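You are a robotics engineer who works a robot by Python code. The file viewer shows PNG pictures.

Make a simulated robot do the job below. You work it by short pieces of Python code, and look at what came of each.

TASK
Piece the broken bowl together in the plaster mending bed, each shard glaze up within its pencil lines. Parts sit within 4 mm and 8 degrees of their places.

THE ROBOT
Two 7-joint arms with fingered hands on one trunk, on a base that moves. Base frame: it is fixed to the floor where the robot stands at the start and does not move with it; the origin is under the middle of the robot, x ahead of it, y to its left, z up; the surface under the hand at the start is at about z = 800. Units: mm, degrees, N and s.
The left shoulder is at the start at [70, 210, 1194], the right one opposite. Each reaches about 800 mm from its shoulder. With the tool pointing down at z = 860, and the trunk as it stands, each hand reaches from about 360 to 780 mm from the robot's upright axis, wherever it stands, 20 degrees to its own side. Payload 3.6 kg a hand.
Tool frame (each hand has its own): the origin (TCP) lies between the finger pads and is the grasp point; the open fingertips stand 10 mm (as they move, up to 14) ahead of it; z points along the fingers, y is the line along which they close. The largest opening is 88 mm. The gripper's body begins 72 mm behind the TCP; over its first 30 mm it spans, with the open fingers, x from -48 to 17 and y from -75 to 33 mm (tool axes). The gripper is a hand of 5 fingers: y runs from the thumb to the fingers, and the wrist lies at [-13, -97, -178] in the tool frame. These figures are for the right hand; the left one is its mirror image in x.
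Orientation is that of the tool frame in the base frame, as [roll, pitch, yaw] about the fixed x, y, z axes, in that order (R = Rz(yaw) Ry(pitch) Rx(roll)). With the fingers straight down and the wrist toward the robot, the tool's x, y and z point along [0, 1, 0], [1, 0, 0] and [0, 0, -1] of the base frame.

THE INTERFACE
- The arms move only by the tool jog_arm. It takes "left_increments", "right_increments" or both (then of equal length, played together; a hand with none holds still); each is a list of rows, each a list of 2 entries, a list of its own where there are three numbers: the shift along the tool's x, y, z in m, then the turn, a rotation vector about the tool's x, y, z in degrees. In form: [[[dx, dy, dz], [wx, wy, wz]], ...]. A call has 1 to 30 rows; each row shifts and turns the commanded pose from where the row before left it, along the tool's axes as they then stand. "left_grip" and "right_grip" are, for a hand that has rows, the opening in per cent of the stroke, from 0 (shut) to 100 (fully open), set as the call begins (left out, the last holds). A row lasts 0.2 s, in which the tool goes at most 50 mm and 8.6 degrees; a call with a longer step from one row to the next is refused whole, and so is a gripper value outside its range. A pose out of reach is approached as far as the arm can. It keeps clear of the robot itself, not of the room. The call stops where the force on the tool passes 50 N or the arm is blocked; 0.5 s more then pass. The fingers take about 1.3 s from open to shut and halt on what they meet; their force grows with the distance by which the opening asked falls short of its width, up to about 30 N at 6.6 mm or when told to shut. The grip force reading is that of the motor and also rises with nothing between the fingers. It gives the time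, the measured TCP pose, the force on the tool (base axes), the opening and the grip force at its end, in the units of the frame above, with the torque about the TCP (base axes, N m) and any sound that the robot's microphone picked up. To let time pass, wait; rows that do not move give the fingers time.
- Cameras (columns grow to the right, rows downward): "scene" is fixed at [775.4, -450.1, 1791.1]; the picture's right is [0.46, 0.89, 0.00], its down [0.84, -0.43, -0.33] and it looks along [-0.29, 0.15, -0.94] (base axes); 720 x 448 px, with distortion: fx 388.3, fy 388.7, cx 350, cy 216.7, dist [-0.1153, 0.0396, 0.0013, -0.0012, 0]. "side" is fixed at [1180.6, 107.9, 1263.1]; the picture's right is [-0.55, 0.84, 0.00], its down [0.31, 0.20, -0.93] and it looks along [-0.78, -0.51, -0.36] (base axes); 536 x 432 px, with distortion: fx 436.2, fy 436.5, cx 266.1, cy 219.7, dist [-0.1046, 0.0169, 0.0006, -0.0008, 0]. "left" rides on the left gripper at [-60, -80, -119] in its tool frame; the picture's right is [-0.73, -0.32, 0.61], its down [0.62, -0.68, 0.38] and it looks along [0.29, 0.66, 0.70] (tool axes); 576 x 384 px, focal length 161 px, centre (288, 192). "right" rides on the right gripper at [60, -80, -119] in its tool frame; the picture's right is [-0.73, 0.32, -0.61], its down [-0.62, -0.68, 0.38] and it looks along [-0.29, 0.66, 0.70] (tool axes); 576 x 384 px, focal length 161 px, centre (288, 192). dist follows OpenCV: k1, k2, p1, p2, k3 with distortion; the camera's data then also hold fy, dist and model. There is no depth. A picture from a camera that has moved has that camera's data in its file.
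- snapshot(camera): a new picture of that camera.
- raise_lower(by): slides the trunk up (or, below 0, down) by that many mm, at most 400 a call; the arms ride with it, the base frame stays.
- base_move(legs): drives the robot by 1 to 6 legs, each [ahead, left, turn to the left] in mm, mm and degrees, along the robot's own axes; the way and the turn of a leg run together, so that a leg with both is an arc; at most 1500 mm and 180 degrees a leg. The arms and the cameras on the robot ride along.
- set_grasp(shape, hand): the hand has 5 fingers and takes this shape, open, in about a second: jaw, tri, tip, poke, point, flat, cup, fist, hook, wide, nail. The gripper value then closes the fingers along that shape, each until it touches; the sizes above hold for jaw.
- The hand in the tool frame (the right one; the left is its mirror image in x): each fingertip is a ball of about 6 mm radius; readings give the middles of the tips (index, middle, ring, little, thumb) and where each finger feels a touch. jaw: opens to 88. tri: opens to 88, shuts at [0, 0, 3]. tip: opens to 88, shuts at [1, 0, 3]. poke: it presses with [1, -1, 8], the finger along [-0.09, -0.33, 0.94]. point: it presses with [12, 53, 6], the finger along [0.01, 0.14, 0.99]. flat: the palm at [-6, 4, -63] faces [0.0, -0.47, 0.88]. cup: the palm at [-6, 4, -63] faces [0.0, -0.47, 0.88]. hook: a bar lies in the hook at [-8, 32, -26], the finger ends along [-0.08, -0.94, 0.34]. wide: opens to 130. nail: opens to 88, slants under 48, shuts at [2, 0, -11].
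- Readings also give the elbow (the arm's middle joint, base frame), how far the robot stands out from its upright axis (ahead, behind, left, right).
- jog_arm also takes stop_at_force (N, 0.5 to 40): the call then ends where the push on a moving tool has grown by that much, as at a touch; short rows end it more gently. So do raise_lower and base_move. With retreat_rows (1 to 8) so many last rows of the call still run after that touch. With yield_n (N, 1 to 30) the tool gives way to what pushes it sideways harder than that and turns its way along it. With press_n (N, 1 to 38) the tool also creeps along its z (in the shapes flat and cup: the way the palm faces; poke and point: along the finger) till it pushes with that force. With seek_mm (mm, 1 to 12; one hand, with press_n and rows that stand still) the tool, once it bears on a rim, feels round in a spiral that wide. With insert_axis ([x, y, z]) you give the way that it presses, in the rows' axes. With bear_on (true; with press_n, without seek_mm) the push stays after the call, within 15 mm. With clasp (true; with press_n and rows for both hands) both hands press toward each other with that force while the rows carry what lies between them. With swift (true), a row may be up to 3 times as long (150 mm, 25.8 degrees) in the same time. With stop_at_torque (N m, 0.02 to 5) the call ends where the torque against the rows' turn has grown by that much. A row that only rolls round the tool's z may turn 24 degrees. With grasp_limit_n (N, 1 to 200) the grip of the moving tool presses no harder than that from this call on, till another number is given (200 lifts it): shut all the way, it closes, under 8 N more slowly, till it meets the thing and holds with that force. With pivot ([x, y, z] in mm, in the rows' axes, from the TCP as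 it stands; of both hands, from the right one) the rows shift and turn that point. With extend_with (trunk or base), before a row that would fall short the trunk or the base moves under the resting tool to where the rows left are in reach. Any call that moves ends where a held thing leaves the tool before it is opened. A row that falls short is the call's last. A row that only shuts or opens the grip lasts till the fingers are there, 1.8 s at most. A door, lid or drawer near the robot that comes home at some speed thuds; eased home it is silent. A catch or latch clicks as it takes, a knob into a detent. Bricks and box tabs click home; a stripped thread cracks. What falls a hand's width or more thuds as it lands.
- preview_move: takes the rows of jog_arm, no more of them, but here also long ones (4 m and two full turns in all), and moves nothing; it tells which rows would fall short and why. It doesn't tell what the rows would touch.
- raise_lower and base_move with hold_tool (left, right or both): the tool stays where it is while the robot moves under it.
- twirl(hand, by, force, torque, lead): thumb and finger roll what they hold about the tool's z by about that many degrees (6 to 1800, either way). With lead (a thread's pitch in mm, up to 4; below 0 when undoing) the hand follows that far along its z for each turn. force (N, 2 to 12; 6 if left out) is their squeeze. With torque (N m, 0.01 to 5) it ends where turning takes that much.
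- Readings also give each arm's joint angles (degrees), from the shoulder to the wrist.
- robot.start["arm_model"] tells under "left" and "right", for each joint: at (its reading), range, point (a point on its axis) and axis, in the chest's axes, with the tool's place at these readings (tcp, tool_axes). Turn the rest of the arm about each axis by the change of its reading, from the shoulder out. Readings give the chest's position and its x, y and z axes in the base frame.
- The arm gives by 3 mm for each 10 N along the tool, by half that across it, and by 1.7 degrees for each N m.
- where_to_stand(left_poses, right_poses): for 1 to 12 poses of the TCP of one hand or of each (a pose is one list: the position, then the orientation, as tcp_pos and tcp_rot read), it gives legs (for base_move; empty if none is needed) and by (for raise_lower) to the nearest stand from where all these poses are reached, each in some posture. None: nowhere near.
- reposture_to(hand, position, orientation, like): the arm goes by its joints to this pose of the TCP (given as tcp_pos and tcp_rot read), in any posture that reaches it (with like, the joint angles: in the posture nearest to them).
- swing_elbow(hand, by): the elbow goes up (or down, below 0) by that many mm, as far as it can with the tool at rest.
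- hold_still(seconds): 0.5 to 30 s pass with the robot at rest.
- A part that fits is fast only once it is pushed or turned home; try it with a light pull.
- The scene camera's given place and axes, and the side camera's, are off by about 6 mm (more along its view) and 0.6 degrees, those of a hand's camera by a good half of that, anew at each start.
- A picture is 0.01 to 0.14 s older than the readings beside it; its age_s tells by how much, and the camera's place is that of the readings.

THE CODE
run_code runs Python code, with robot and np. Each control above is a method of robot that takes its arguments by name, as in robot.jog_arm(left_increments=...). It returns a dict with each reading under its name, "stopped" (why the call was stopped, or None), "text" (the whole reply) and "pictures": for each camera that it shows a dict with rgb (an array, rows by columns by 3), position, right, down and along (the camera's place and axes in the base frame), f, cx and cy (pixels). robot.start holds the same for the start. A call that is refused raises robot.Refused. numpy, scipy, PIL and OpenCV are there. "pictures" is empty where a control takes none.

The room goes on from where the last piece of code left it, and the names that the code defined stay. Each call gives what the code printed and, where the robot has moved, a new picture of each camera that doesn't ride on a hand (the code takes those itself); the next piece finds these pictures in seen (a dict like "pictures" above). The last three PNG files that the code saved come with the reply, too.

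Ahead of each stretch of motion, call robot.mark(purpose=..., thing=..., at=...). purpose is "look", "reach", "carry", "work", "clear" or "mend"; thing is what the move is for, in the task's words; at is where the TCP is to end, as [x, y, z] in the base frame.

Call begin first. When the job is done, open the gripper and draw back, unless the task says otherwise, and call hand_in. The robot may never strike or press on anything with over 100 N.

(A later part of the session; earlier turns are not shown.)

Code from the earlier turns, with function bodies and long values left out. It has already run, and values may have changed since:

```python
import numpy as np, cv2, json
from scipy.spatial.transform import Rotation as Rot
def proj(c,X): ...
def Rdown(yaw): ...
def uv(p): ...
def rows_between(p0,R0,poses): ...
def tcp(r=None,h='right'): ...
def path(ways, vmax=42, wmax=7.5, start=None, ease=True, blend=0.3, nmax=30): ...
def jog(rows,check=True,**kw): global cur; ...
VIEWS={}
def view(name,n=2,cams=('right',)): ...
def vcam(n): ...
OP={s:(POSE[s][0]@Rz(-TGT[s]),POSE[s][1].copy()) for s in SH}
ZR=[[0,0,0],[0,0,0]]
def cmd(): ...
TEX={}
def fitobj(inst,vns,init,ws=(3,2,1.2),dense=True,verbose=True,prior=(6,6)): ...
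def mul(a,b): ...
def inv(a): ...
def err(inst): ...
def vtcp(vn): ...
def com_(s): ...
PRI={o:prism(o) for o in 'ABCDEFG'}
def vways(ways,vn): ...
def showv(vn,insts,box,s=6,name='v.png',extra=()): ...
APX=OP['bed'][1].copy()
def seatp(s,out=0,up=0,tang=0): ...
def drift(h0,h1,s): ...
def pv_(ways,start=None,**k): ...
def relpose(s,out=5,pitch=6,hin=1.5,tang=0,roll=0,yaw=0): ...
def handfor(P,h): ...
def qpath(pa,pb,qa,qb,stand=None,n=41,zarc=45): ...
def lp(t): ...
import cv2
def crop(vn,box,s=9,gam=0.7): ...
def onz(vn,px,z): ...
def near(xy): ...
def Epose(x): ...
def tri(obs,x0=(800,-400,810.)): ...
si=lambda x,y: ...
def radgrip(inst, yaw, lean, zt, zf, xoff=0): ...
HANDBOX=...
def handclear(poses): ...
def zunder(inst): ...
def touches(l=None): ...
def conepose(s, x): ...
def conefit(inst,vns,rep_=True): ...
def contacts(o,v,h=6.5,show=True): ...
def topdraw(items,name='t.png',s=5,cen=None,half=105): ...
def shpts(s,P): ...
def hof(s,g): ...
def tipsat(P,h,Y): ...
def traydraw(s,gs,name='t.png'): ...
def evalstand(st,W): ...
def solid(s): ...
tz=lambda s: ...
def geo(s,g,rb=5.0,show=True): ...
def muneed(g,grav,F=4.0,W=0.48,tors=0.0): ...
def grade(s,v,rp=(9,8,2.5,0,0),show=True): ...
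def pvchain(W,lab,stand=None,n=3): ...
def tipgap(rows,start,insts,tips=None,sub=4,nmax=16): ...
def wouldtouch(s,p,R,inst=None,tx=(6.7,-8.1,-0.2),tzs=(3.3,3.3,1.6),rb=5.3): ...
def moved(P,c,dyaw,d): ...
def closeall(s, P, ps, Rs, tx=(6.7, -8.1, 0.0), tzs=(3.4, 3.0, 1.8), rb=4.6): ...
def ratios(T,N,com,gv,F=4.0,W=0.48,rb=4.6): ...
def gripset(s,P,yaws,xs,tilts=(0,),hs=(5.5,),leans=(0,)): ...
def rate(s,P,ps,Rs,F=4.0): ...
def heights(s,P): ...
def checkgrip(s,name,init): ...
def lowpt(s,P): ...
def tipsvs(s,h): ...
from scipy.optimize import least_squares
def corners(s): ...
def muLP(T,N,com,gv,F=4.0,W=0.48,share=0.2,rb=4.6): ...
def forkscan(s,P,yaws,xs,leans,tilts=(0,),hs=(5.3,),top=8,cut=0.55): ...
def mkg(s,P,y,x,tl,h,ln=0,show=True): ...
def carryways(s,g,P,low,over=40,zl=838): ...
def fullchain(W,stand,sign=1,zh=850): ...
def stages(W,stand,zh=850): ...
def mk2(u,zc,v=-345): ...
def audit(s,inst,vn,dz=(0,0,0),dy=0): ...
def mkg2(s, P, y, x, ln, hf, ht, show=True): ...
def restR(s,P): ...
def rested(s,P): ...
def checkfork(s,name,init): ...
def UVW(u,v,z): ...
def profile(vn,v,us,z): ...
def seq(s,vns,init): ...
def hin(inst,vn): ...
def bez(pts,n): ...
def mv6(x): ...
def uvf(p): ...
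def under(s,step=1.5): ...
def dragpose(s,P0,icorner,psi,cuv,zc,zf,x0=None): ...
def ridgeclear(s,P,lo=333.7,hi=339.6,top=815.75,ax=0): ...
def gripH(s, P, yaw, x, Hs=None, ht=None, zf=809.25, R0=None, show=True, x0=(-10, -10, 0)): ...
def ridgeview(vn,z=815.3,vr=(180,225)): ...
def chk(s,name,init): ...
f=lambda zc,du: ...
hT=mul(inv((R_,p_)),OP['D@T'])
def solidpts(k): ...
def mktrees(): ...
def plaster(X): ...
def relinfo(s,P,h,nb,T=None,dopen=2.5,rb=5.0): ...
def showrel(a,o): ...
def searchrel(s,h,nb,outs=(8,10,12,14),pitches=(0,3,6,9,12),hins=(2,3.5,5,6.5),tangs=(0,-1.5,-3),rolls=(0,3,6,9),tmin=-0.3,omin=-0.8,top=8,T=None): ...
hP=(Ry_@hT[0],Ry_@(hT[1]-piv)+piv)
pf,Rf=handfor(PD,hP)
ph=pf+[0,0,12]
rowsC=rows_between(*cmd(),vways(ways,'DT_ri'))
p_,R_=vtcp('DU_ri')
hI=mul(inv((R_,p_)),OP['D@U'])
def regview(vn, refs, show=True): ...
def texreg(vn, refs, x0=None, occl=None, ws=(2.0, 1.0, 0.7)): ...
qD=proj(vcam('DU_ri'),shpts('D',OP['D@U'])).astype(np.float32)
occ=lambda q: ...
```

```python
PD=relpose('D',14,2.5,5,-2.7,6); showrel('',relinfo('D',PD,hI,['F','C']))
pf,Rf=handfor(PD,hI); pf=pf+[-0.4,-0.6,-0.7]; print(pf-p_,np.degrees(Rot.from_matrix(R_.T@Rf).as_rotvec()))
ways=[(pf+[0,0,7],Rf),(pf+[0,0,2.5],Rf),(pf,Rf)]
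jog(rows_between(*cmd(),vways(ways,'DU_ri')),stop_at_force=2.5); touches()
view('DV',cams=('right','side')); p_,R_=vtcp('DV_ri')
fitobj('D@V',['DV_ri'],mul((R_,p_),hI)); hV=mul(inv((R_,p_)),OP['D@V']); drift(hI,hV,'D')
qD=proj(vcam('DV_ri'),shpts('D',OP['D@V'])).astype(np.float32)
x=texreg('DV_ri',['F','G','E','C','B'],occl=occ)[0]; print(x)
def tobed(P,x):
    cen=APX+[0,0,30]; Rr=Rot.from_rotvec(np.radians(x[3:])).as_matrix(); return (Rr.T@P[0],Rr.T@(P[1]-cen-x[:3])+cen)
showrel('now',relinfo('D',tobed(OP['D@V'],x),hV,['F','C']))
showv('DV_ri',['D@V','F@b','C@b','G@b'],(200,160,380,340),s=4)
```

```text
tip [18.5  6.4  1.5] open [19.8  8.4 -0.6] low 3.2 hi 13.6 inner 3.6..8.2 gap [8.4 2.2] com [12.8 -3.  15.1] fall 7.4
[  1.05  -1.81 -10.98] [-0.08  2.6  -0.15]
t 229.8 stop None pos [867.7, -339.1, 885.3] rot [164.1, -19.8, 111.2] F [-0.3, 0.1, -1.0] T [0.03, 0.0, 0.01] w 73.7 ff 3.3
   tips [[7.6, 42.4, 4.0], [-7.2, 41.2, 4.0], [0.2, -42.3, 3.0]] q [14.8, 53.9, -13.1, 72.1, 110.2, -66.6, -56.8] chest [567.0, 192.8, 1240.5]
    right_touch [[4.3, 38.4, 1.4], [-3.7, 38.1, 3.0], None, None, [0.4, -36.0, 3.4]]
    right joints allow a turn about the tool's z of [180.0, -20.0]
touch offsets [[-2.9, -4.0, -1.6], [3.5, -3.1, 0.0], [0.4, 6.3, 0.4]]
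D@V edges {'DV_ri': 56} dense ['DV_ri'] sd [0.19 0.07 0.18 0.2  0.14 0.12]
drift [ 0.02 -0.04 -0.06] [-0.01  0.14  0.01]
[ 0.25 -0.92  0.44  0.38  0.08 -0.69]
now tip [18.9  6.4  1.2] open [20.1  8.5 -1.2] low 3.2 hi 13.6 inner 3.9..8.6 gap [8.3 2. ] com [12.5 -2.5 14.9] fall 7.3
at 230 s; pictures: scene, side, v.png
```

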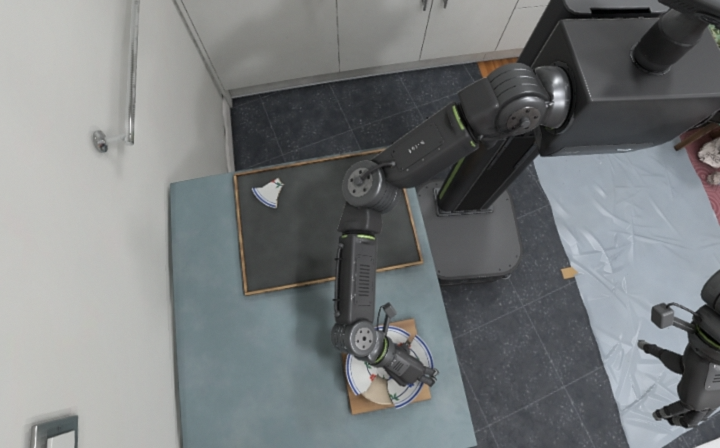

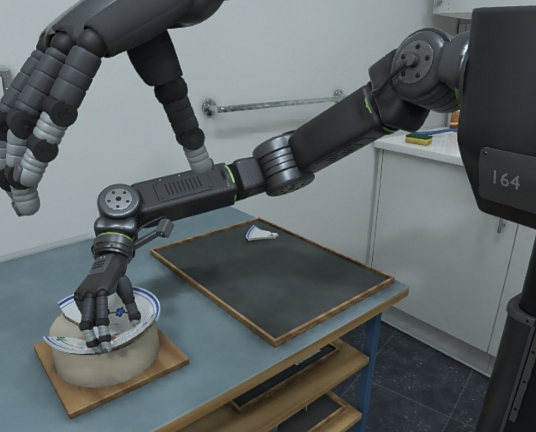

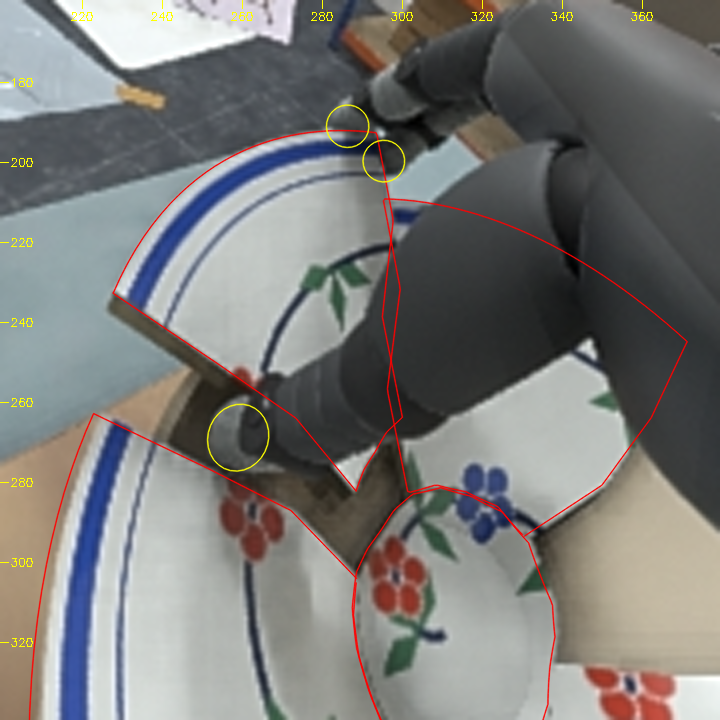

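```python
import inspect, time
vn=view('DW')
print(vn)
P,p,R=chk('D','DW2',OP['D@V'])
print(type(P), P)
print(hV)
print(relinfo('D',P,hV,['F','C']))
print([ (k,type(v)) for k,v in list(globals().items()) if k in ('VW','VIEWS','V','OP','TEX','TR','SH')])
```

```text
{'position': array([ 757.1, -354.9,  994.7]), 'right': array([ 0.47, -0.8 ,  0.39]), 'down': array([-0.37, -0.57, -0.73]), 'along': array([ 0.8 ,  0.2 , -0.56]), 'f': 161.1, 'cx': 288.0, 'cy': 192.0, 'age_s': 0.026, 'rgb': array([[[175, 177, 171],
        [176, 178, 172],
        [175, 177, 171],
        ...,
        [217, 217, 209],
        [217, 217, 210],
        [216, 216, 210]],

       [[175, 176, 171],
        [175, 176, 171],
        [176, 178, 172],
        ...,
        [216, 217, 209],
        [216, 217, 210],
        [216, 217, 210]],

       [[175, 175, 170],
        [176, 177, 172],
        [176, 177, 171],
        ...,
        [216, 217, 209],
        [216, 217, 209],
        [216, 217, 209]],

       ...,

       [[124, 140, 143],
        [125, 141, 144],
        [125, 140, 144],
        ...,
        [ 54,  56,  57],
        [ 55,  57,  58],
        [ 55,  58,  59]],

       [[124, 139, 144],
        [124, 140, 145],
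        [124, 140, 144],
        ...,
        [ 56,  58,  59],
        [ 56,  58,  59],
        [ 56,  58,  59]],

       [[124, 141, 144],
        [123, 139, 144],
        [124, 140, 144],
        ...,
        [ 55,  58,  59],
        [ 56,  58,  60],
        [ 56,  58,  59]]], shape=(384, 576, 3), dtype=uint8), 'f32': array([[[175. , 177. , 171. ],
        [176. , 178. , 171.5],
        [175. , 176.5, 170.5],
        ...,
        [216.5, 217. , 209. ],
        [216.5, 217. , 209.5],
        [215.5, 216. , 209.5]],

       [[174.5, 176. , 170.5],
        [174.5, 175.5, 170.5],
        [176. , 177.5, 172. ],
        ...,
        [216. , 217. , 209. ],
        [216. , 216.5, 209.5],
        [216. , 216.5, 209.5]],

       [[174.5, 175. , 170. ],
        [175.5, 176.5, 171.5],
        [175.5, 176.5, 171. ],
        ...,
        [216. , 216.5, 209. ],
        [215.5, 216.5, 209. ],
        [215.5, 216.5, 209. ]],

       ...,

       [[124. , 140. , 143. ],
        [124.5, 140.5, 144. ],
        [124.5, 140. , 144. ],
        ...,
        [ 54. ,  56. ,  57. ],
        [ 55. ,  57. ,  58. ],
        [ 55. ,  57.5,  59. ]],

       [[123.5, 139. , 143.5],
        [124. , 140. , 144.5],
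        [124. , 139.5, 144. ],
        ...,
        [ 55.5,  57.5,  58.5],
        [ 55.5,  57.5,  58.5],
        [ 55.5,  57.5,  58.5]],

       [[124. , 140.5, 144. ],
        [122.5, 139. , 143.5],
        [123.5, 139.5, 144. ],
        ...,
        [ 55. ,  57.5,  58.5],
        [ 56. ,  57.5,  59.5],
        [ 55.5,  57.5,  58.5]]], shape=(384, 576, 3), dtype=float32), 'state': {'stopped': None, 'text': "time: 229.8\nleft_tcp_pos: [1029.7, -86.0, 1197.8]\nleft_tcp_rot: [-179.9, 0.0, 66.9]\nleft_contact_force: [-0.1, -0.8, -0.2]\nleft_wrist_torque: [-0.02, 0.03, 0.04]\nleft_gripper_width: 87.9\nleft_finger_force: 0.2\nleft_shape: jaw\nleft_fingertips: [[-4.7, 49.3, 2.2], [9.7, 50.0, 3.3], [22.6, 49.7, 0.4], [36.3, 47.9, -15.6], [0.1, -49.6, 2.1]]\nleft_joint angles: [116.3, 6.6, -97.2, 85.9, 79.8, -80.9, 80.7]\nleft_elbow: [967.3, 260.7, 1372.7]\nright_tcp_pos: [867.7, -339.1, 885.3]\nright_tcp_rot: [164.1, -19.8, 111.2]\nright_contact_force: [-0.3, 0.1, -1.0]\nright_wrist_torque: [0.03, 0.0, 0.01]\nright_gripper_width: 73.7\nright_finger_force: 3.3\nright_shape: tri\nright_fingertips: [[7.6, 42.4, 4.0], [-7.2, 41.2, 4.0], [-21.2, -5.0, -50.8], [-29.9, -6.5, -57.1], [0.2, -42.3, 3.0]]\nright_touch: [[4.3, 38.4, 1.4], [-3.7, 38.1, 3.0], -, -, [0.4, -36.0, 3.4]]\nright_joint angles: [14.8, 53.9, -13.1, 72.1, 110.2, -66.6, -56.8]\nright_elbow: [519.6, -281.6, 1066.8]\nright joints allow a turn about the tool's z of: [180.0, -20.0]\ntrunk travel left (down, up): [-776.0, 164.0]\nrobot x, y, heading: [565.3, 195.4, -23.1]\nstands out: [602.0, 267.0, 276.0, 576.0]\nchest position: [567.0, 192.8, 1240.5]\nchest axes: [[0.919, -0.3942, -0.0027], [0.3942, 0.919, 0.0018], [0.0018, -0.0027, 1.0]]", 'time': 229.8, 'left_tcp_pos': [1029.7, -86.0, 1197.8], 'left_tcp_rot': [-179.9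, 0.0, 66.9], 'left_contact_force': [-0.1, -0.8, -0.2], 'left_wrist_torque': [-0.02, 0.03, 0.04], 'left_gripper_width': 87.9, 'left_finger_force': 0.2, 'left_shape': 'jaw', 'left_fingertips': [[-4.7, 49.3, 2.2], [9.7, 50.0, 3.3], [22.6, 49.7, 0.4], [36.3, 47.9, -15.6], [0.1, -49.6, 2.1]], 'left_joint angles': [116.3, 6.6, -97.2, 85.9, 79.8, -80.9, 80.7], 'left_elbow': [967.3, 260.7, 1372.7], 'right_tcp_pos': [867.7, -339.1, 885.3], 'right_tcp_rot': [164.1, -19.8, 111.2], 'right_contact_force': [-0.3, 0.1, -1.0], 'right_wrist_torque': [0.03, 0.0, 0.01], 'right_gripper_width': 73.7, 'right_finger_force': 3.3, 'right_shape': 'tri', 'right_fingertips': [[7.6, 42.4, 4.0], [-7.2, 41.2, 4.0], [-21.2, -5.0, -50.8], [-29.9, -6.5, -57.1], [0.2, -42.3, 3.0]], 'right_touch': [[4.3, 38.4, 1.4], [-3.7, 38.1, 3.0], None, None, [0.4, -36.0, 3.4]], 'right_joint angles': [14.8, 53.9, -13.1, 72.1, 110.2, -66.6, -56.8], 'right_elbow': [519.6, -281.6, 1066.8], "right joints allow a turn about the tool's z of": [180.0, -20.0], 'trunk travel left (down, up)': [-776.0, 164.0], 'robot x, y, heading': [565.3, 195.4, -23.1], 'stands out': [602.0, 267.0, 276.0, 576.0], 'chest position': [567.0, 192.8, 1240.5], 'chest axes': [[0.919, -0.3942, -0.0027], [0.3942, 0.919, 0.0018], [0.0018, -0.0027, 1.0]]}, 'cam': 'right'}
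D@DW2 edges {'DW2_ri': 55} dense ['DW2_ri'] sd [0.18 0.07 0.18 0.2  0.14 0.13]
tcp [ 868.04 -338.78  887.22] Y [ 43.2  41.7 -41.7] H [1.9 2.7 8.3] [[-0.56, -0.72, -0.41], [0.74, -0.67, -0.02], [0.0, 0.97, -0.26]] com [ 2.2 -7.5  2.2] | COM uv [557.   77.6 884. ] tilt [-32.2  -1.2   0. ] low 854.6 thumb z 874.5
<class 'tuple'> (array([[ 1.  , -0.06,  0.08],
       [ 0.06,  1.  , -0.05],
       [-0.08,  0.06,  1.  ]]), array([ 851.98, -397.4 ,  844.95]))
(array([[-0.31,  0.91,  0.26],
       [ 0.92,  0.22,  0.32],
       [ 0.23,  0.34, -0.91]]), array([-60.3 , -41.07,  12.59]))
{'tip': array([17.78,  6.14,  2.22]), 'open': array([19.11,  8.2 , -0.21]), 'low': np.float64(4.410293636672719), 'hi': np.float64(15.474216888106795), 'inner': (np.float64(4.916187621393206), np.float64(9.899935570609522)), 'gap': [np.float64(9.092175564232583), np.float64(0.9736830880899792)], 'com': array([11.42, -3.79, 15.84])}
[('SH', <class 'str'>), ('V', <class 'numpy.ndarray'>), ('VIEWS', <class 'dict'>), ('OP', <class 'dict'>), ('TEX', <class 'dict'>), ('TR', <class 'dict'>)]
at 230 s; pictures: none, as the robot has not moved
```

```python
from PIL import Image
im=VIEWS['DW2_ri']['rgb']
Image.fromarray(im).resize((1152,768),Image.LANCZOS).save('a.png')
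print(OP['D@V'])
print(relinfo('D',OP['D@V'],hV,['F','C']))
print([k for k in OP.keys()][-10:])
print(tcp())
```

```text
(array([[ 1.  , -0.06,  0.08],
       [ 0.06,  1.  , -0.05],
       [-0.08,  0.06,  1.  ]]), array([ 852.03, -397.41,  844.94]))
{'tip': array([17.79,  6.16,  2.24]), 'open': array([19.12,  8.22, -0.2 ]), 'low': np.float64(4.3529777059851895), 'hi': np.float64(15.42391151947767), 'inner': (np.float64(4.881913305871649), np.float64(9.87827636688927)), 'gap': [np.float64(9.129274197744389), np.float64(0.958048329250405)], 'com': array([11.44, -3.82, 15.79])}
['D@DP', 'D@DQ', 'E@tmp', 'D@DR', 'D@DS', 'D@T', 'D@U', 'G@tmp', 'D@V', 'D@DW2']
(array([ 867.7, -339.1,  885.3]), array([[-0.34,  0.93,  0.14],
       [ 0.88,  0.26,  0.4 ],
       [ 0.34,  0.26, -0.9 ]]))
at 230 s; pictures: a.png
```

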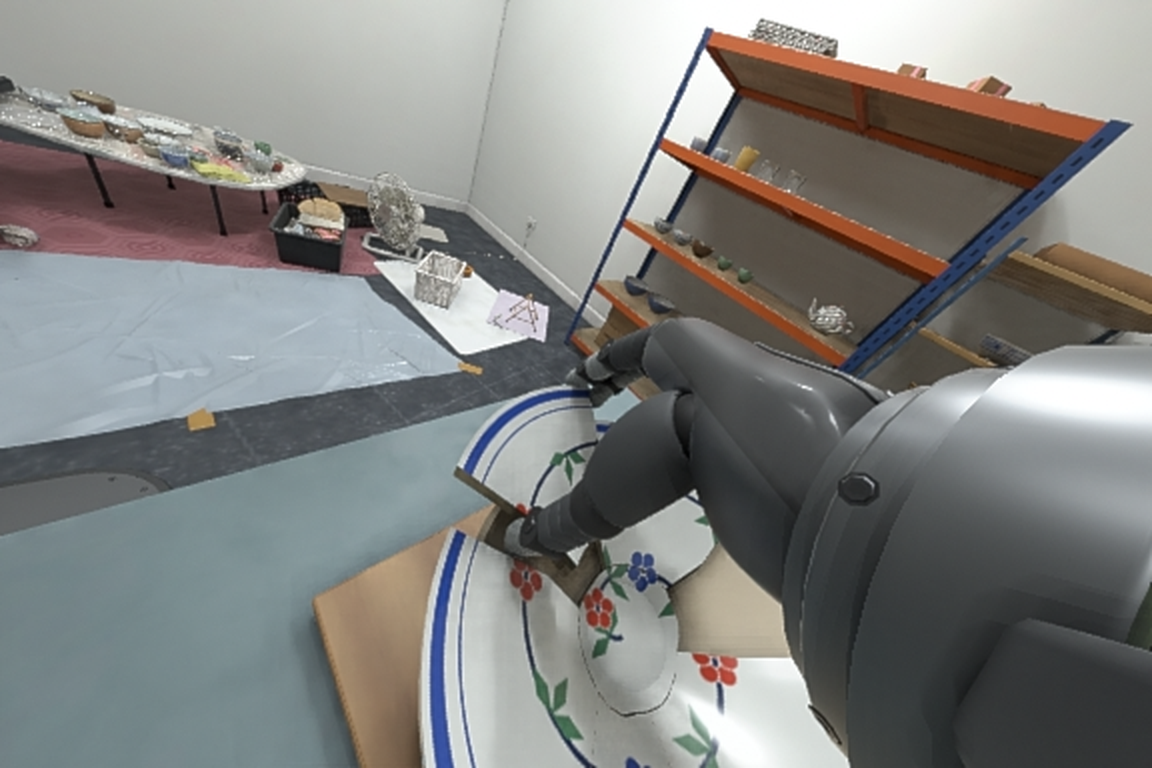

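```python
p0,R0=tcp()
robot.mark(purpose='clear',thing='shard D of the bowl',at=[float(x) for x in p0+R0[:,1]*1.4])
rows=[[[0,0.0008,0],[0,0,0]],[[0,0.0006,0],[0,0,0]],ZR,ZR,ZR]
r=jog(rows,right_grip=87)
print(r['stopped'],r['time'],r['right_tcp_pos'],r['right_gripper_width'],r['right_fingertips'],r.get('right_touch'),r['right_contact_force'],r.get('sound'))
print([l for l in r['text'].split('\n') if 'sound' in l or 'micro' in l])
_=view('DX')
Image.fromarray(VIEWS['DX_ri']['rgb']).crop((150,150,450,384)).resize((1200,936),Image.LANCZOS).save('a.png')
```

```text
t 231.3 stop None pos [868.7, -338.5, 887.5] rot [164.2, -19.7, 111.2] F [-0.1, -0.4, -0.7] T [0.06, -0.01, 0.02] w 77.2 ff 0.0
   tips [[8.3, 43.4, 4.0], [-8.2, 44.4, 3.4], [0.5, -44.8, 2.4]] q [14.9, 53.9, -13.2, 72.3, 110.1, -66.5, -56.6] chest [567.0, 192.8, 1240.5]
    left_mean force [0.12, 0.4, -0.03]
    right_mean force [0.18, -0.29, 0.13]
    right joints allow a turn about the tool's z of [180.0, -20.0]
None 231.3 [868.7, -338.5, 887.5] 77.2 [[8.3, 43.4, 4.0], [-8.2, 44.4, 3.4], [-20.8, -5.9, -48.5], [-30.7, -5.9, -54.1], [0.5, -44.8, 2.4]] None [-0.1, -0.4, -0.7] None
[]
at 231 s; pictures: scene, side, a.png
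```

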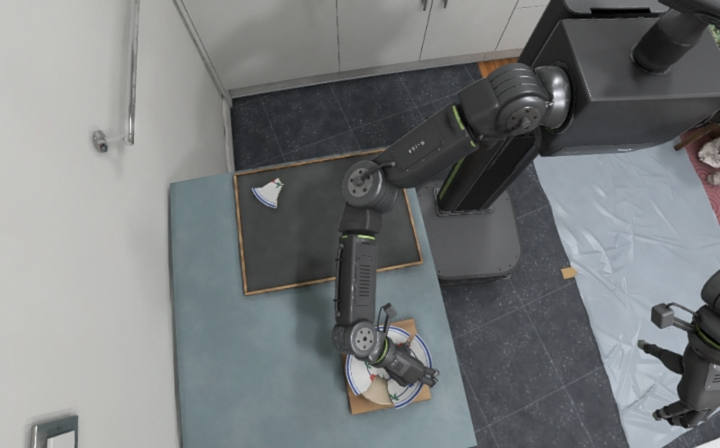

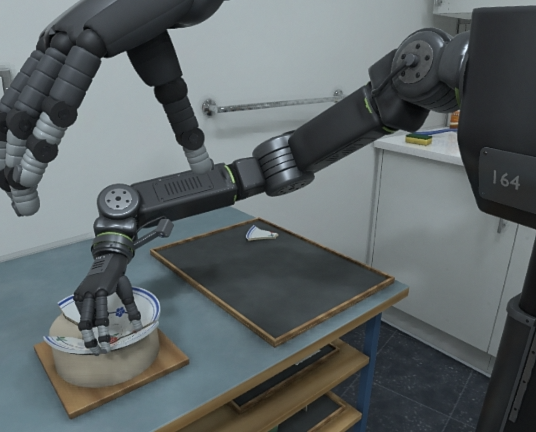

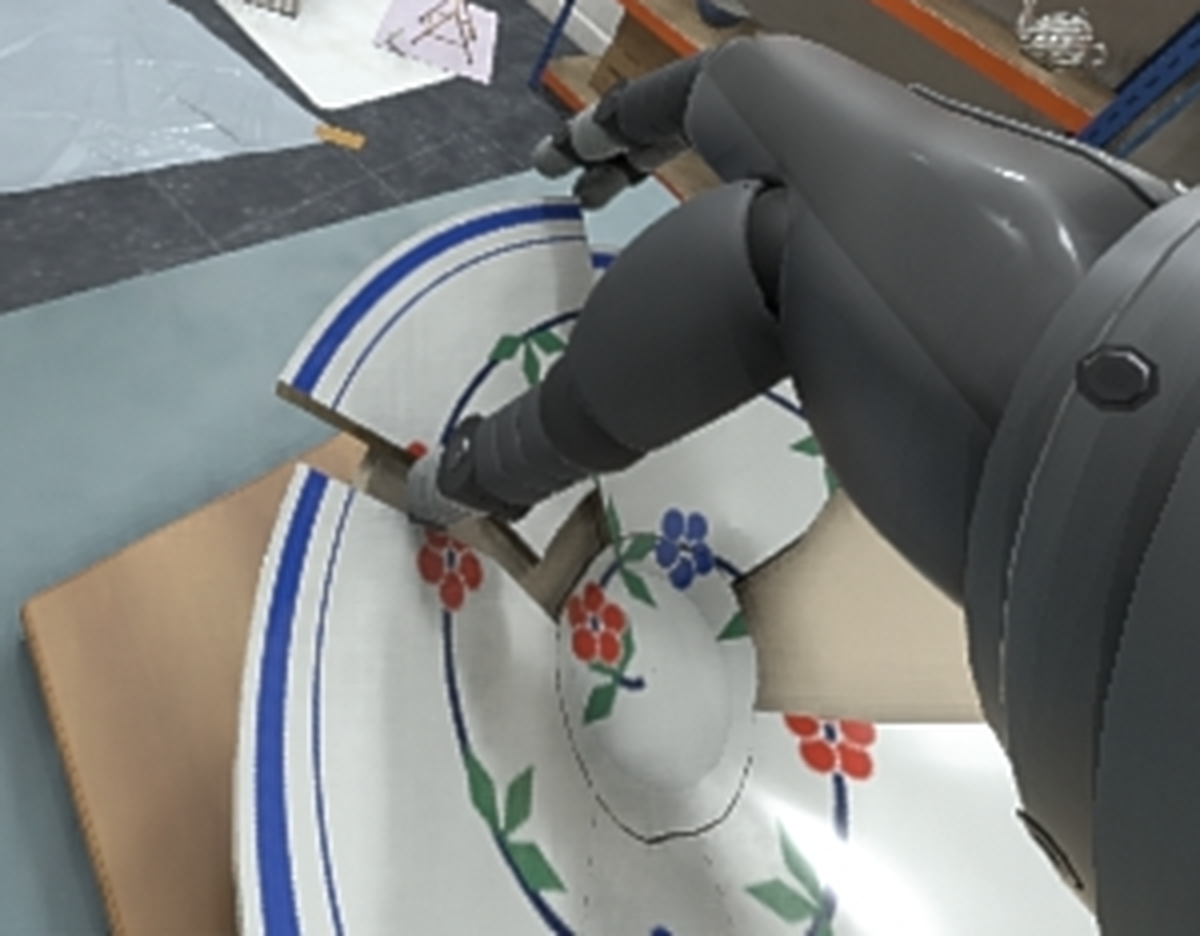

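```python
P,p,R=chk('D','DY',OP['D@V'])
OP['D@Y']=P
ri=relinfo('D',P,(R.T@P[0],R.T@(P[1]-p)),['F','C'])
print(ri)
try: print(err('D@Y'))
except Exception as e: print('err',e)
showv('DY_ri',['D@Y','F@b','C@b','G@b'],(200,180,380,330),s=6,name='v.png')
```

```text
D@DY edges {'DY_ri': 40} dense ['DY_ri'] sd [0.33 0.14 0.4  0.35 0.29 0.2 ]
tcp [ 868.41 -339.73  888.87] Y [ 35.8  47.  -42.4] H [-4.6 -2.4  9. ] [[-0.49, -0.37, 0.79], [0.25, -0.89, 0.38], [0.02, 0.91, -0.42]] com [-3.7 -8.3  4.3] | COM uv [560.5  82.4 881.6] tilt [-18.2   0.5   0. ] low 863.1 thumb z 876.0
{'tip': array([18.98,  8.79,  1.34]), 'open': array([20.39, 10.84, -0.48]), 'low': np.float64(7.370710457721067), 'hi': np.float64(23.754554644164983), 'inner': (np.float64(18.511191025408223), np.float64(23.754554644164983)), 'gap': [np.float64(12.859888812793637), np.float64(0.2713467206062004)], 'com': array([ 6.24, -6.54, 13.42])}
D@Y offset radial,tangential,z [ 6.5  -6.57 13.75] |d| 16.6 rot about radial,tangential,z [ 2.83 12.96 -0.99]
(array([ 7.51,  5.39, 13.75]), array([-12.36,   4.83,  -0.99]))
at 231 s; pictures: v.png
```

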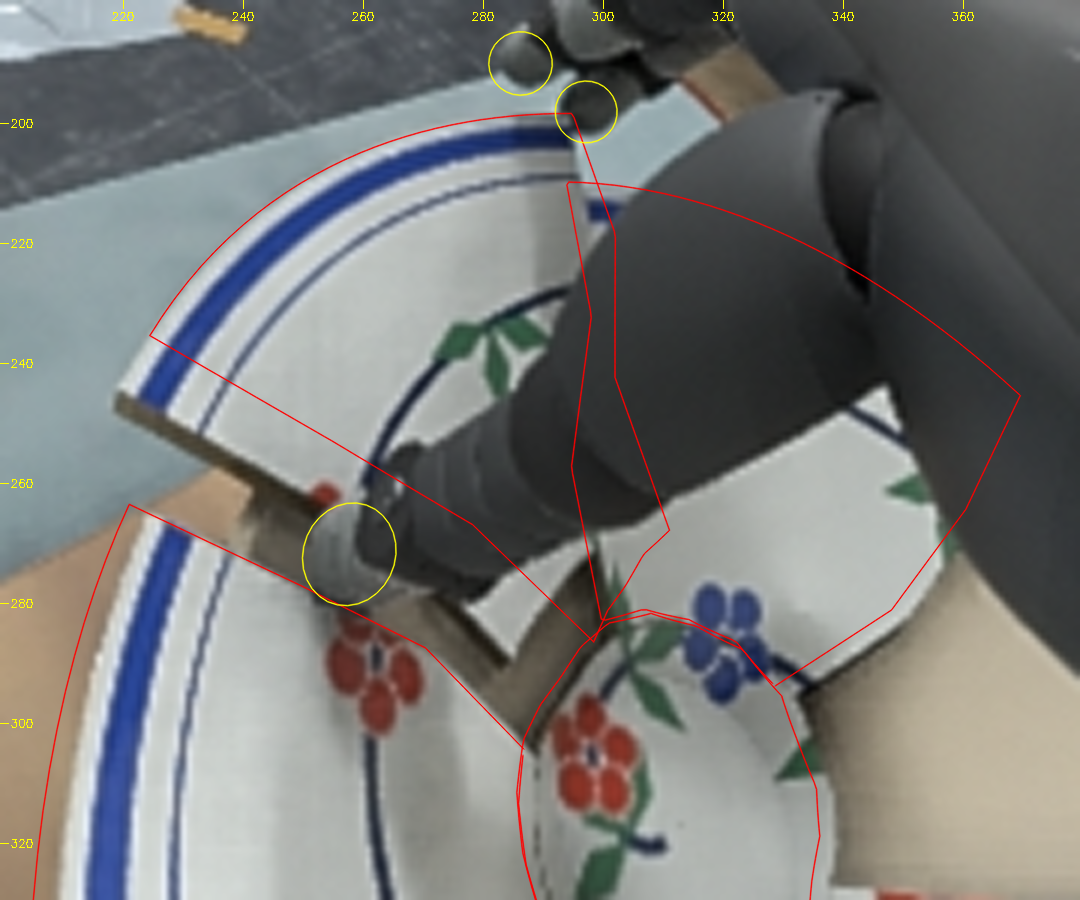

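```python
print(inspect.getclosurevars(texreg).globals.keys())
try:
    x=texreg('DY_ri',['F@b','G@b','C@b','B@b','E@b'],occl=occ)
    print(x)
except Exception as e:
    import traceback; traceback.print_exc()
print(seatp('D',10,0,0))
print(type(qD), qD)
```

```text
dict_keys(['least_squares', 'np', 'cv2', 'VIEWS', 'OP', 'APX', 'TEX', 'proj', 'vcam'])
Traceback (most recent call last):
  File "code275", line 3, in <module>
    x=texreg('DY_ri',['F@b','G@b','C@b','B@b','E@b'],occl=occ)
  File "code267", line 7, in texreg
    t=TEX[k]; P3.append(t['P']@OP[k+'@b'][0].T+OP[k+'@b'][1]); col.append(cv2.GaussianBlur(t['f'].astype(np.float32),(0,0),2.2)[t['sel']])
      ~~~^^^
KeyError: 'F@b'
(array([[1., 0., 0.],
       [0., 1., 0.],
       [0., 0., 1.]]), array([ 847.42, -399.75,  837.79]))
<class 'numpy.ndarray'> [[300.1  263.83]
 [300.04 263.53]
 [299.98 263.22]
 ...
 [299.77 264.14]
 [299.94 263.99]
 [300.1  263.83]]
at 231 s; pictures: none, as the robot has not moved
```

```python
import cv2
def mkocc(polys):
    m=np.zeros((384,576),np.uint8)
    for pl in polys: cv2.fillPoly(m,[np.array(pl,np.int32)],1)
    def f(q):
        qi=np.clip(np.round(q).astype(int),0,[575,383]); return m[qi[:,1],qi[:,0]]>0
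    return f
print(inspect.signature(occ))
HANDPOLY=[(245,272),(255,255),(280,243),(296,212),(320,194),(300,190),(280,195),(278,180),(320,150),(576,150),(576,384),(400,384),(388,300),(365,268),(346,248),(312,268),(285,283),(255,285)]
occH=mkocc([HANDPOLY])
occ2=mkocc([HANDPOLY,[(215,250),(240,205),(298,195),(305,275),(285,298)]])
x=texreg('DY_ri',['F','G','C','B','E'],occl=occ2)
print(x)
```

```text
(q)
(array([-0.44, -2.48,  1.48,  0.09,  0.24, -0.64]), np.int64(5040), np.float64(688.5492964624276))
at 231 s; pictures: none, as the robot has not moved
```

```python
from scipy.spatial.transform import Rotation as Rot
# inverse of tobed by probing
I0=(np.eye(3),np.zeros(3))
def T_of(x):
    Rb,tb=tobed(I0,x); return Rb,tb
def frombed(P,x):
    Rb,tb=T_of(x); return (Rb.T@P[0],Rb.T@(P[1]-tb))
for k in 'FGCBE': OP[k+'@tmp']=frombed(OP[k+'@b'],x)
for out in (8,12):
    P0=frombed(seatp('D',out,0,-1.5),x)
    res=fitobj('D@Y',['DY_ri'],P0,ws=(2,1.2,1.0))
    Pb=tobed(OP['D@Y'],x); OP['D@Yb']=Pb
    print(err('D@Yb'))
showv('DY_ri',['D@Y','F@tmp','C@tmp','G@tmp'],(200,180,380,330),s=6,name='v.png')
```

```text
Traceback (most recent call last):
  File "code277", line 8, in <module>
    for k in 'FGCBE': OP[k+'@tmp']=frombed(OP[k+'@b'],x)
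                                   ~~~~~~~^^^^^^^^^^^^^^
  File "code277", line 7, in frombed
    Rb,tb=T_of(x); return (Rb.T@P[0],Rb.T@(P[1]-tb))
          ~~~~^^^
  File "code277", line 5, in T_of
    Rb,tb=tobed(I0,x); return Rb,tb
          ~~~~~^^^^^^
  File "code268", line 10, in tobed
    cen=APX+[0,0,30]; Rr=Rot.from_rotvec(np.radians(x[3:])).as_matrix(); return (Rr.T@P[0],Rr.T@(P[1]-cen-x[:3])+cen)
                         ~~~~~~~~~~~~~~~^^^^^^^^^^^^^^^^^^^
ValueError: Expected `rot_vec` to have shape (3,) or (N, 3), got (0,)
at 231 s; pictures: none, as the robot has not moved
```

```python
x=x[0]
for k in 'FGCBE': OP[k+'@tmp']=frombed(OP[k+'@b'],x)
for out in (8,12):
    P0=frombed(seatp('D',out,0,-1.5),x)
    res=fitobj('D@Y',['DY_ri'],P0,ws=(2,1.2,1.0))
    Pb=tobed(OP['D@Y'],x); OP['D@Yb']=Pb
    print(err('D@Yb'))
showv('DY_ri',['D@Y','F@tmp','C@tmp','G@tmp'],(200,180,380,330),s=6,name='v.png')
```

```text
D@Y edges {'DY_ri': 17} dense ['DY_ri'] sd [0.7  0.21 0.77 0.99 0.53 0.49]
D@Yb offset radial,tangential,z [4.61 0.06 5.7 ] |d| 7.3 rot about radial,tangential,z [ 6.44 -5.8   0.06]
(array([0.66, 4.57, 5.7 ]), array([6.74, 5.45, 0.06]))
D@Y edges {'DY_ri': 60} dense ['DY_ri'] sd [0.17 0.06 0.18 0.22 0.18 0.11]
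D@Yb offset radial,tangential,z [11.26 -2.41  6.98] |d| 13.5 rot about radial,tangential,z [-2.05 -0.24 -0.2 ]
(array([ 4.14, 10.74,  6.98]), array([-0.09, -2.07, -0.2 ]))
at 231 s; pictures: v.png
```

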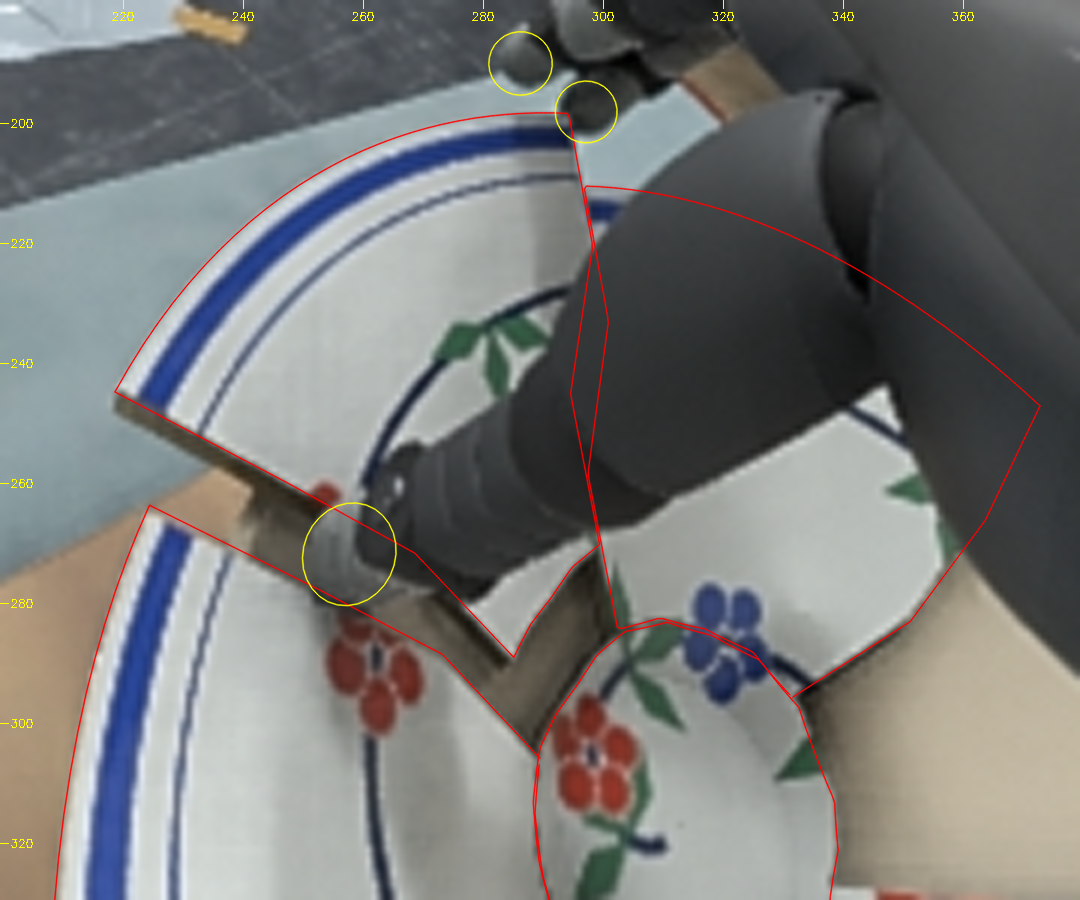

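```python
for f in (showv,relinfo,tipsvs,handclear,vtcp,vways,pv_,path):
    print(f.__name__, [k for k in inspect.getclosurevars(f).globals.keys()])
print(vtcp('DY_ri'))
print(tcp())
print(cmd())
```

```text
showv ['vtcp', 'PRI', 'zoom', 'base_of', 'VIEWS', 'tips3', 'OP', 'balls', 'proj', 'vcam']
relinfo ['plaster', 'THK', 'handfor', 'cur', 'PRI', 'np', 'TR', 'com_', 'seatp', 'TGT', 'Rz']
tipsvs ['cur', 'closest', 'np', 'com_']
handclear ['THK', 'HANDBOX', 'np', 'tippts', 'APX', 'sh']
vtcp ['adj', 'HE', 'MOUNT', 'vcam']
vways ['voff', 'np']
pv_ ['cmd', 'rows_between', 'robot']
path ['Rot', 'tcp', 'Slerp', 'np', 'rows_between']
(array([ 868.41, -339.73,  888.87]), array([[-0.34,  0.93,  0.13],
       [ 0.88,  0.26,  0.4 ],
       [ 0.34,  0.25, -0.91]]))
(array([ 868.7, -338.5,  887.5]), array([[-0.34,  0.93,  0.14],
       [ 0.88,  0.26,  0.4 ],
       [ 0.34,  0.26, -0.91]]))
(array([ 868.8 , -337.84,  886.72]), array([[-0.34,  0.93,  0.14],
       [ 0.88,  0.26,  0.4 ],
       [ 0.34,  0.26, -0.91]]))
at 231 s; pictures: scene, side
```

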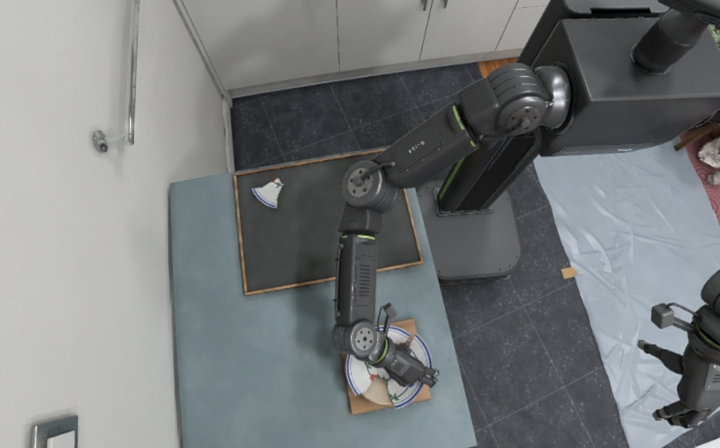

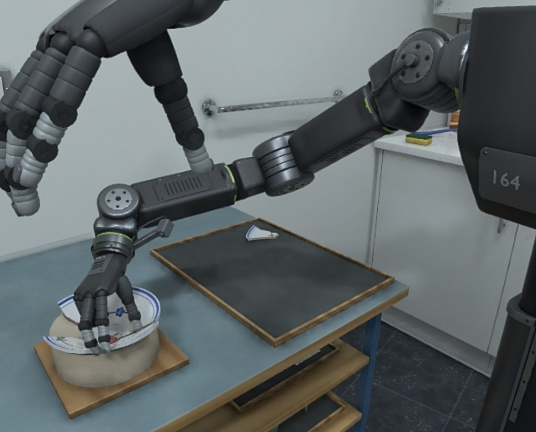

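```python
pr=PRI['D']; print(type(pr), pr.keys() if isinstance(pr,dict) else [np.shape(a) for a in pr])
for k,v in (pr.items() if isinstance(pr,dict) else []): print(k,np.shape(v))
print(corners('D'))
print(HANDBOX if not callable(HANDBOX) else '')
```

```text
<class 'numpy.ndarray'> [(3,), (3,), (3,), (3,), (3,), (3,), (3,), (3,), (3,), (3,), (3,), (3,), (3,), (3,), (3,), (3,), (3,), (3,), (3,), (3,), (3,), (3,), (3,), (3,), (3,), (3,), (3,), (3,), (3,), (3,), (3,), (3,), (3,), (3,), (3,), (3,), (3,), (3,), (3,), (3,), (3,), (3,), (3,), (3,), (3,), (3,), (3,), (3,), (3,), (3,), (3,), (3,), (3,), (3,), (3,), (3,), (3,), (3,), (3,), (3,), (3,), (3,), (3,), (3,), (3,), (3,), (3,), (3,), (3,), (3,), (3,), (3,), (3,), (3,), (3,), (3,), (3,), (3,), (3,), (3,), (3,), (3,), (3,), (3,), (3,), (3,), (3,), (3,), (3,), (3,), (3,), (3,), (3,), (3,), (3,), (3,), (3,), (3,), (3,), (3,), (3,), (3,), (3,), (3,), (3,), (3,), (3,), (3,), (3,), (3,), (3,), (3,), (3,), (3,), (3,), (3,), (3,), (3,), (3,), (3,), (3,), (3,), (3,), (3,), (3,), (3,), (3,), (3,), (3,), (3,), (3,), (3,), (3,), (3,), (3,), (3,), (3,), (3,), (3,), (3,), (3,), (3,), (3,), (3,), (3,), (3,), (3,), (3,), (3,), (3,), (3,), (3,), (3,), (3,), (3,), (3,), (3,), (3,), (3,), (3,), (3,), (3,), (3,), (3,), (3,), (3,), (3,), (3,), (3,), (3,), (3,), (3,), (3,), (3,), (3,), (3,), (3,), (3,), (3,), (3,), (3,), (3,), (3,), (3,), (3,), (3,), (3,), (3,), (3,), (3,), (3,), (3,), (3,), (3,), (3,), (3,), (3,), (3,), (3,), (3,), (3,), (3,), (3,), (3,), (3,), (3,), (3,), (3,), (3,), (3,), (3,), (3,), (3,), (3,), (3,), (3,), (3,), (3,), (3,), (3,), (3,), (3,), (3,), (3,), (3,), (3,), (3,), (3,), (3,), (3,), (3,), (3,), (3,), (3,), (3,), (3,), (3,), (3,), (3,), (3,), (3,), (3,), (3,), (3,), (3,), (3,), (3,), (3,), (3,), (3,), (3,), (3,), (3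,), (3,), (3,), (3,), (3,), (3,), (3,), (3,), (3,), (3,), (3,), (3,), (3,), (3,), (3,), (3,), (3,), (3,), (3,), (3,), (3,), (3,), (3,), (3,), (3,), (3,), (3,), (3,), (3,), (3,), (3,), (3,), (3,), (3,), (3,), (3,), (3,), (3,), (3,), (3,), (3,), (3,), (3,), (3,), (3,), (3,), (3,), (3,), (3,), (3,), (3,), (3,), (3,), (3,), (3,), (3,), (3,), (3,), (3,), (3,), (3,), (3,), (3,), (3,), (3,), (3,), (3,), (3,), (3,), (3,), (3,), (3,), (3,), (3,), (3,), (3,), (3,), (3,), (3,), (3,), (3,), (3,), (3,), (3,), (3,), (3,), (3,), (3,), (3,), (3,), (3,), (3,), (3,), (3,), (3,), (3,), (3,), (3,), (3,), (3,), (3,), (3,), (3,), (3,), (3,), (3,), (3,), (3,), (3,), (3,), (3,), (3,), (3,), (3,), (3,), (3,), (3,), (3,), (3,), (3,), (3,), (3,), (3,), (3,), (3,), (3,), (3,), (3,), (3,), (3,), (3,), (3,), (3,), (3,), (3,), (3,), (3,), (3,), (3,), (3,), (3,), (3,), (3,), (3,), (3,), (3,), (3,), (3,), (3,), (3,), (3,), (3,), (3,), (3,), (3,), (3,), (3,), (3,), (3,), (3,), (3,), (3,), (3,), (3,), (3,), (3,), (3,), (3,), (3,), (3,), (3,), (3,), (3,), (3,), (3,), (3,), (3,), (3,), (3,), (3,), (3,), (3,), (3,), (3,), (3,), (3,), (3,), (3,), (3,), (3,), (3,), (3,), (3,), (3,), (3,), (3,), (3,), (3,), (3,), (3,), (3,), (3,), (3,), (3,), (3,), (3,), (3,), (3,), (3,), (3,), (3,), (3,), (3,), (3,), (3,), (3,), (3,), (3,), (3,), (3,), (3,), (3,), (3,), (3,), (3,), (3,), (3,), (3,), (3,), (3,), (3,), (3,), (3,), (3,), (3,), (3,), (3,), (3,), (3,), (3,), (3,), (3,), (3,), (3,), (3,), (3,), (3,), (3,), (3,), (3,), (3,), (3,), (3,), (3,), (3,), (3,), (3,), (3,), (3,), (3,), (3,), (3,), (3,), (3,), (3,), (3,), (3,), (3,), (3,), (3,), (3,), (3,), (3,), (3,), (3,), (3,), (3,), (3,), (3,), (3,), (3,), (3,), (3,), (3,), (3,), (3,), (3,), (3,), (3,), (3,), (3,), (3,), (3,), (3,), (3,), (3,), (3,), (3,), (3,), (3,), (3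,), (3,), (3,), (3,), (3,), (3,), (3,), (3,), (3,), (3,), (3,), (3,), (3,), (3,), (3,), (3,), (3,), (3,), (3,), (3,), (3,), (3,), (3,), (3,), (3,), (3,), (3,), (3,), (3,), (3,), (3,), (3,), (3,), (3,), (3,), (3,), (3,), (3,), (3,), (3,), (3,), (3,), (3,), (3,), (3,), (3,), (3,), (3,), (3,), (3,), (3,), (3,), (3,), (3,), (3,), (3,), (3,), (3,), (3,), (3,), (3,), (3,), (3,), (3,), (3,), (3,), (3,), (3,), (3,), (3,), (3,), (3,), (3,), (3,), (3,), (3,), (3,), (3,), (3,), (3,), (3,), (3,), (3,), (3,), (3,), (3,), (3,), (3,), (3,), (3,), (3,), (3,), (3,), (3,), (3,), (3,), (3,), (3,), (3,), (3,), (3,), (3,), (3,), (3,), (3,), (3,), (3,), (3,), (3,), (3,), (3,), (3,), (3,), (3,), (3,), (3,), (3,), (3,), (3,), (3,), (3,), (3,), (3,), (3,), (3,), (3,), (3,), (3,), (3,), (3,), (3,), (3,), (3,), (3,), (3,), (3,), (3,), (3,), (3,), (3,), (3,), (3,), (3,), (3,), (3,), (3,), (3,), (3,), (3,), (3,), (3,), (3,), (3,), (3,), (3,), (3,), (3,), (3,), (3,), (3,), (3,), (3,), (3,), (3,), (3,), (3,), (3,), (3,), (3,), (3,), (3,), (3,), (3,), (3,), (3,), (3,), (3,), (3,), (3,), (3,), (3,), (3,), (3,), (3,), (3,), (3,), (3,), (3,), (3,), (3,), (3,), (3,), (3,), (3,), (3,), (3,), (3,), (3,), (3,), (3,), (3,), (3,), (3,), (3,), (3,), (3,), (3,), (3,), (3,), (3,), (3,), (3,), (3,), (3,), (3,), (3,), (3,), (3,), (3,), (3,), (3,), (3,), (3,), (3,), (3,), (3,), (3,), (3,), (3,), (3,), (3,), (3,), (3,), (3,), (3,), (3,), (3,), (3,), (3,), (3,), (3,), (3,), (3,), (3,), (3,), (3,), (3,), (3,), (3,), (3,), (3,), (3,), (3,), (3,), (3,), (3,), (3,), (3,), (3,), (3,), (3,), (3,), (3,), (3,), (3,), (3,), (3,), (3,), (3,), (3,), (3,), (3,), (3,), (3,), (3,), (3,), (3,), (3,), (3,), (3,), (3,), (3,), (3,), (3,), (3,), (3,), (3,), (3,), (3,), (3,), (3,), (3,), (3,), (3,), (3,), (3,), (3,), (3,), (3,), (3,), (3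,), (3,), (3,), (3,), (3,), (3,), (3,), (3,), (3,), (3,), (3,), (3,), (3,), (3,), (3,), (3,), (3,), (3,), (3,), (3,), (3,), (3,), (3,), (3,), (3,), (3,), (3,), (3,), (3,), (3,), (3,), (3,), (3,), (3,), (3,), (3,), (3,), (3,), (3,), (3,), (3,), (3,), (3,), (3,), (3,), (3,), (3,), (3,), (3,), (3,), (3,), (3,), (3,), (3,), (3,), (3,), (3,), (3,), (3,), (3,), (3,), (3,), (3,), (3,), (3,), (3,), (3,), (3,), (3,), (3,), (3,), (3,), (3,), (3,), (3,), (3,), (3,), (3,), (3,), (3,), (3,), (3,), (3,), (3,), (3,), (3,), (3,), (3,), (3,), (3,), (3,), (3,), (3,), (3,), (3,), (3,), (3,), (3,), (3,), (3,), (3,), (3,), (3,), (3,), (3,), (3,), (3,), (3,), (3,), (3,), (3,), (3,), (3,), (3,), (3,), (3,), (3,), (3,), (3,), (3,), (3,), (3,), (3,), (3,), (3,), (3,), (3,), (3,), (3,), (3,), (3,), (3,), (3,), (3,), (3,), (3,), (3,), (3,), (3,), (3,), (3,)]
[259, 636, 896, 992]
[[ -48.  -75.  -72.]
 [ -48.  -75. -109.]
 [ -48.  -50.  -72.]
 [ -48.  -50. -109.]
 [ -48.    0.  -72.]
 [ -48.    0. -109.]
 [ -48.   33.  -72.]
 [ -48.   33. -109.]
 [ -48.   62.  -72.]
 [ -48.   62. -109.]
 [  20.  -75.  -72.]
 [  20.  -75. -109.]
 [  20.  -50.  -50.]
 [  20.  -50.  -72.]
 [  20.  -50. -109.]
 [  20.    0.  -50.]
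 [  20.    0.  -72.]
 [  20.    0. -109.]
 [  20.   33.  -50.]
 [  20.   33.  -72.]
 [  20.   33. -109.]
 [  20.   62.  -50.]
 [  20.   62.  -72.]
 [  20.   62. -109.]
 [  42.  -98. -137.]
 [  42.  -98. -101.]
 [  42.  -62. -137.]
 [  42.  -62. -101.]
 [  78.  -98. -137.]
 [  78.  -98. -101.]
 [  78.  -62. -137.]
 [  78.  -62. -101.]
 [  12.  -56.    0.]
 [  12.  -56.  -20.]
 [  12.  -56.  -35.]
 [  12.   56.    0.]
 [  12.   56.  -20.]
 [  12.   56.  -35.]
 [ -21.   -6.  -41.]
 [ -36.   -7.  -47.]]
at 231 s; pictures: none, as the robot has not moved
```

```python
OD=PRI['D']; cs=corners('D')
def W(P,X): return X@P[0].T+P[1]
Pb=OP['D@Yb']; Ps=seatp('D')
print('corners now',[np.round(W(Pb,OD[i]),1) for i in cs])
rr=np.hypot(OD[:,0],OD[:,1]); rim=np.where(rr>rr.max()-1.5)[0]
az=np.degrees(np.arctan2(OD[:,1],OD[:,0]))
print('rim az',az[rim].min(),az[rim].max(),'r',rr[rim].mean(),'com',com_['D'] if isinstance(com_,dict) else com_('D'))
cm=com_['D'] if isinstance(com_,dict) else com_('D'); azc=np.degrees(np.arctan2(cm[1],cm[0])); print(azc)
i0=rim[np.argmin(abs(az[rim]-(azc-1)))]
a_now=W(Pb,OD[i0]); a_seat=W(Ps,OD[i0]); print(a_now,a_seat,a_seat-a_now)
pv,Rv=vtcp('DY_ri'); Pt=tobed((Rv,pv),x); print('tcp in bed frame',Pt[1],'vs reading',tcp()[0])
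TH=np.array([0.2,-44.7,2.4])
print('thumb now',Pt[1]+Pt[0]@TH)
for k in 'FCGBE': print(k,end=' '); err(k+'@b')
print(Rdown(-9))
```

```text
corners now [array([ 905.8, -329. ,  894.9]), array([ 812.6, -316.7,  891.6]), array([ 842.4, -375. ,  853.4]), array([ 866.4, -377.8,  855. ])]
rim az 51.034494600422654 114.21766358983233 r 89.85369857554628 com [ 9.23 61.02 36.49]
81.4013861015065
[ 864.42 -310.25  893.42] [ 860.8  -321.01  886.29] [ -3.63 -10.75  -7.12]
tcp in bed frame [ 867.9  -336.95  887.37] vs reading [ 868.7 -338.5  887.5]
thumb now [ 826.73 -348.06  873.74]
F F@b offset radial,tangential,z [0.1  0.6  0.06] |d| 0.6 rot about radial,tangential,z [0. 0. 0.]
C C@b offset radial,tangential,z [-0.1   0.5  -0.06] |d| 0.5 rot about radial,tangential,z [0. 0. 0.]
G G@b offset xyz [-0.36 -0.13 -0.01] rot [-0.49  0.96 -2.37]
B B@b offset radial,tangential,z [-0.   0.8  0. ] |d| 0.8 rot about radial,tangential,z [0. 0. 0.]
E E@b offset radial,tangential,z [0.1  0.1  0.06] |d| 0.2 rot about radial,tangential,z [0. 0. 0.]
[[ 0.16  0.99  0.  ]
 [ 0.99 -0.16  0.  ]
 [ 0.    0.   -1.  ]]
at 231 s; pictures: none, as the robot has not moved
```

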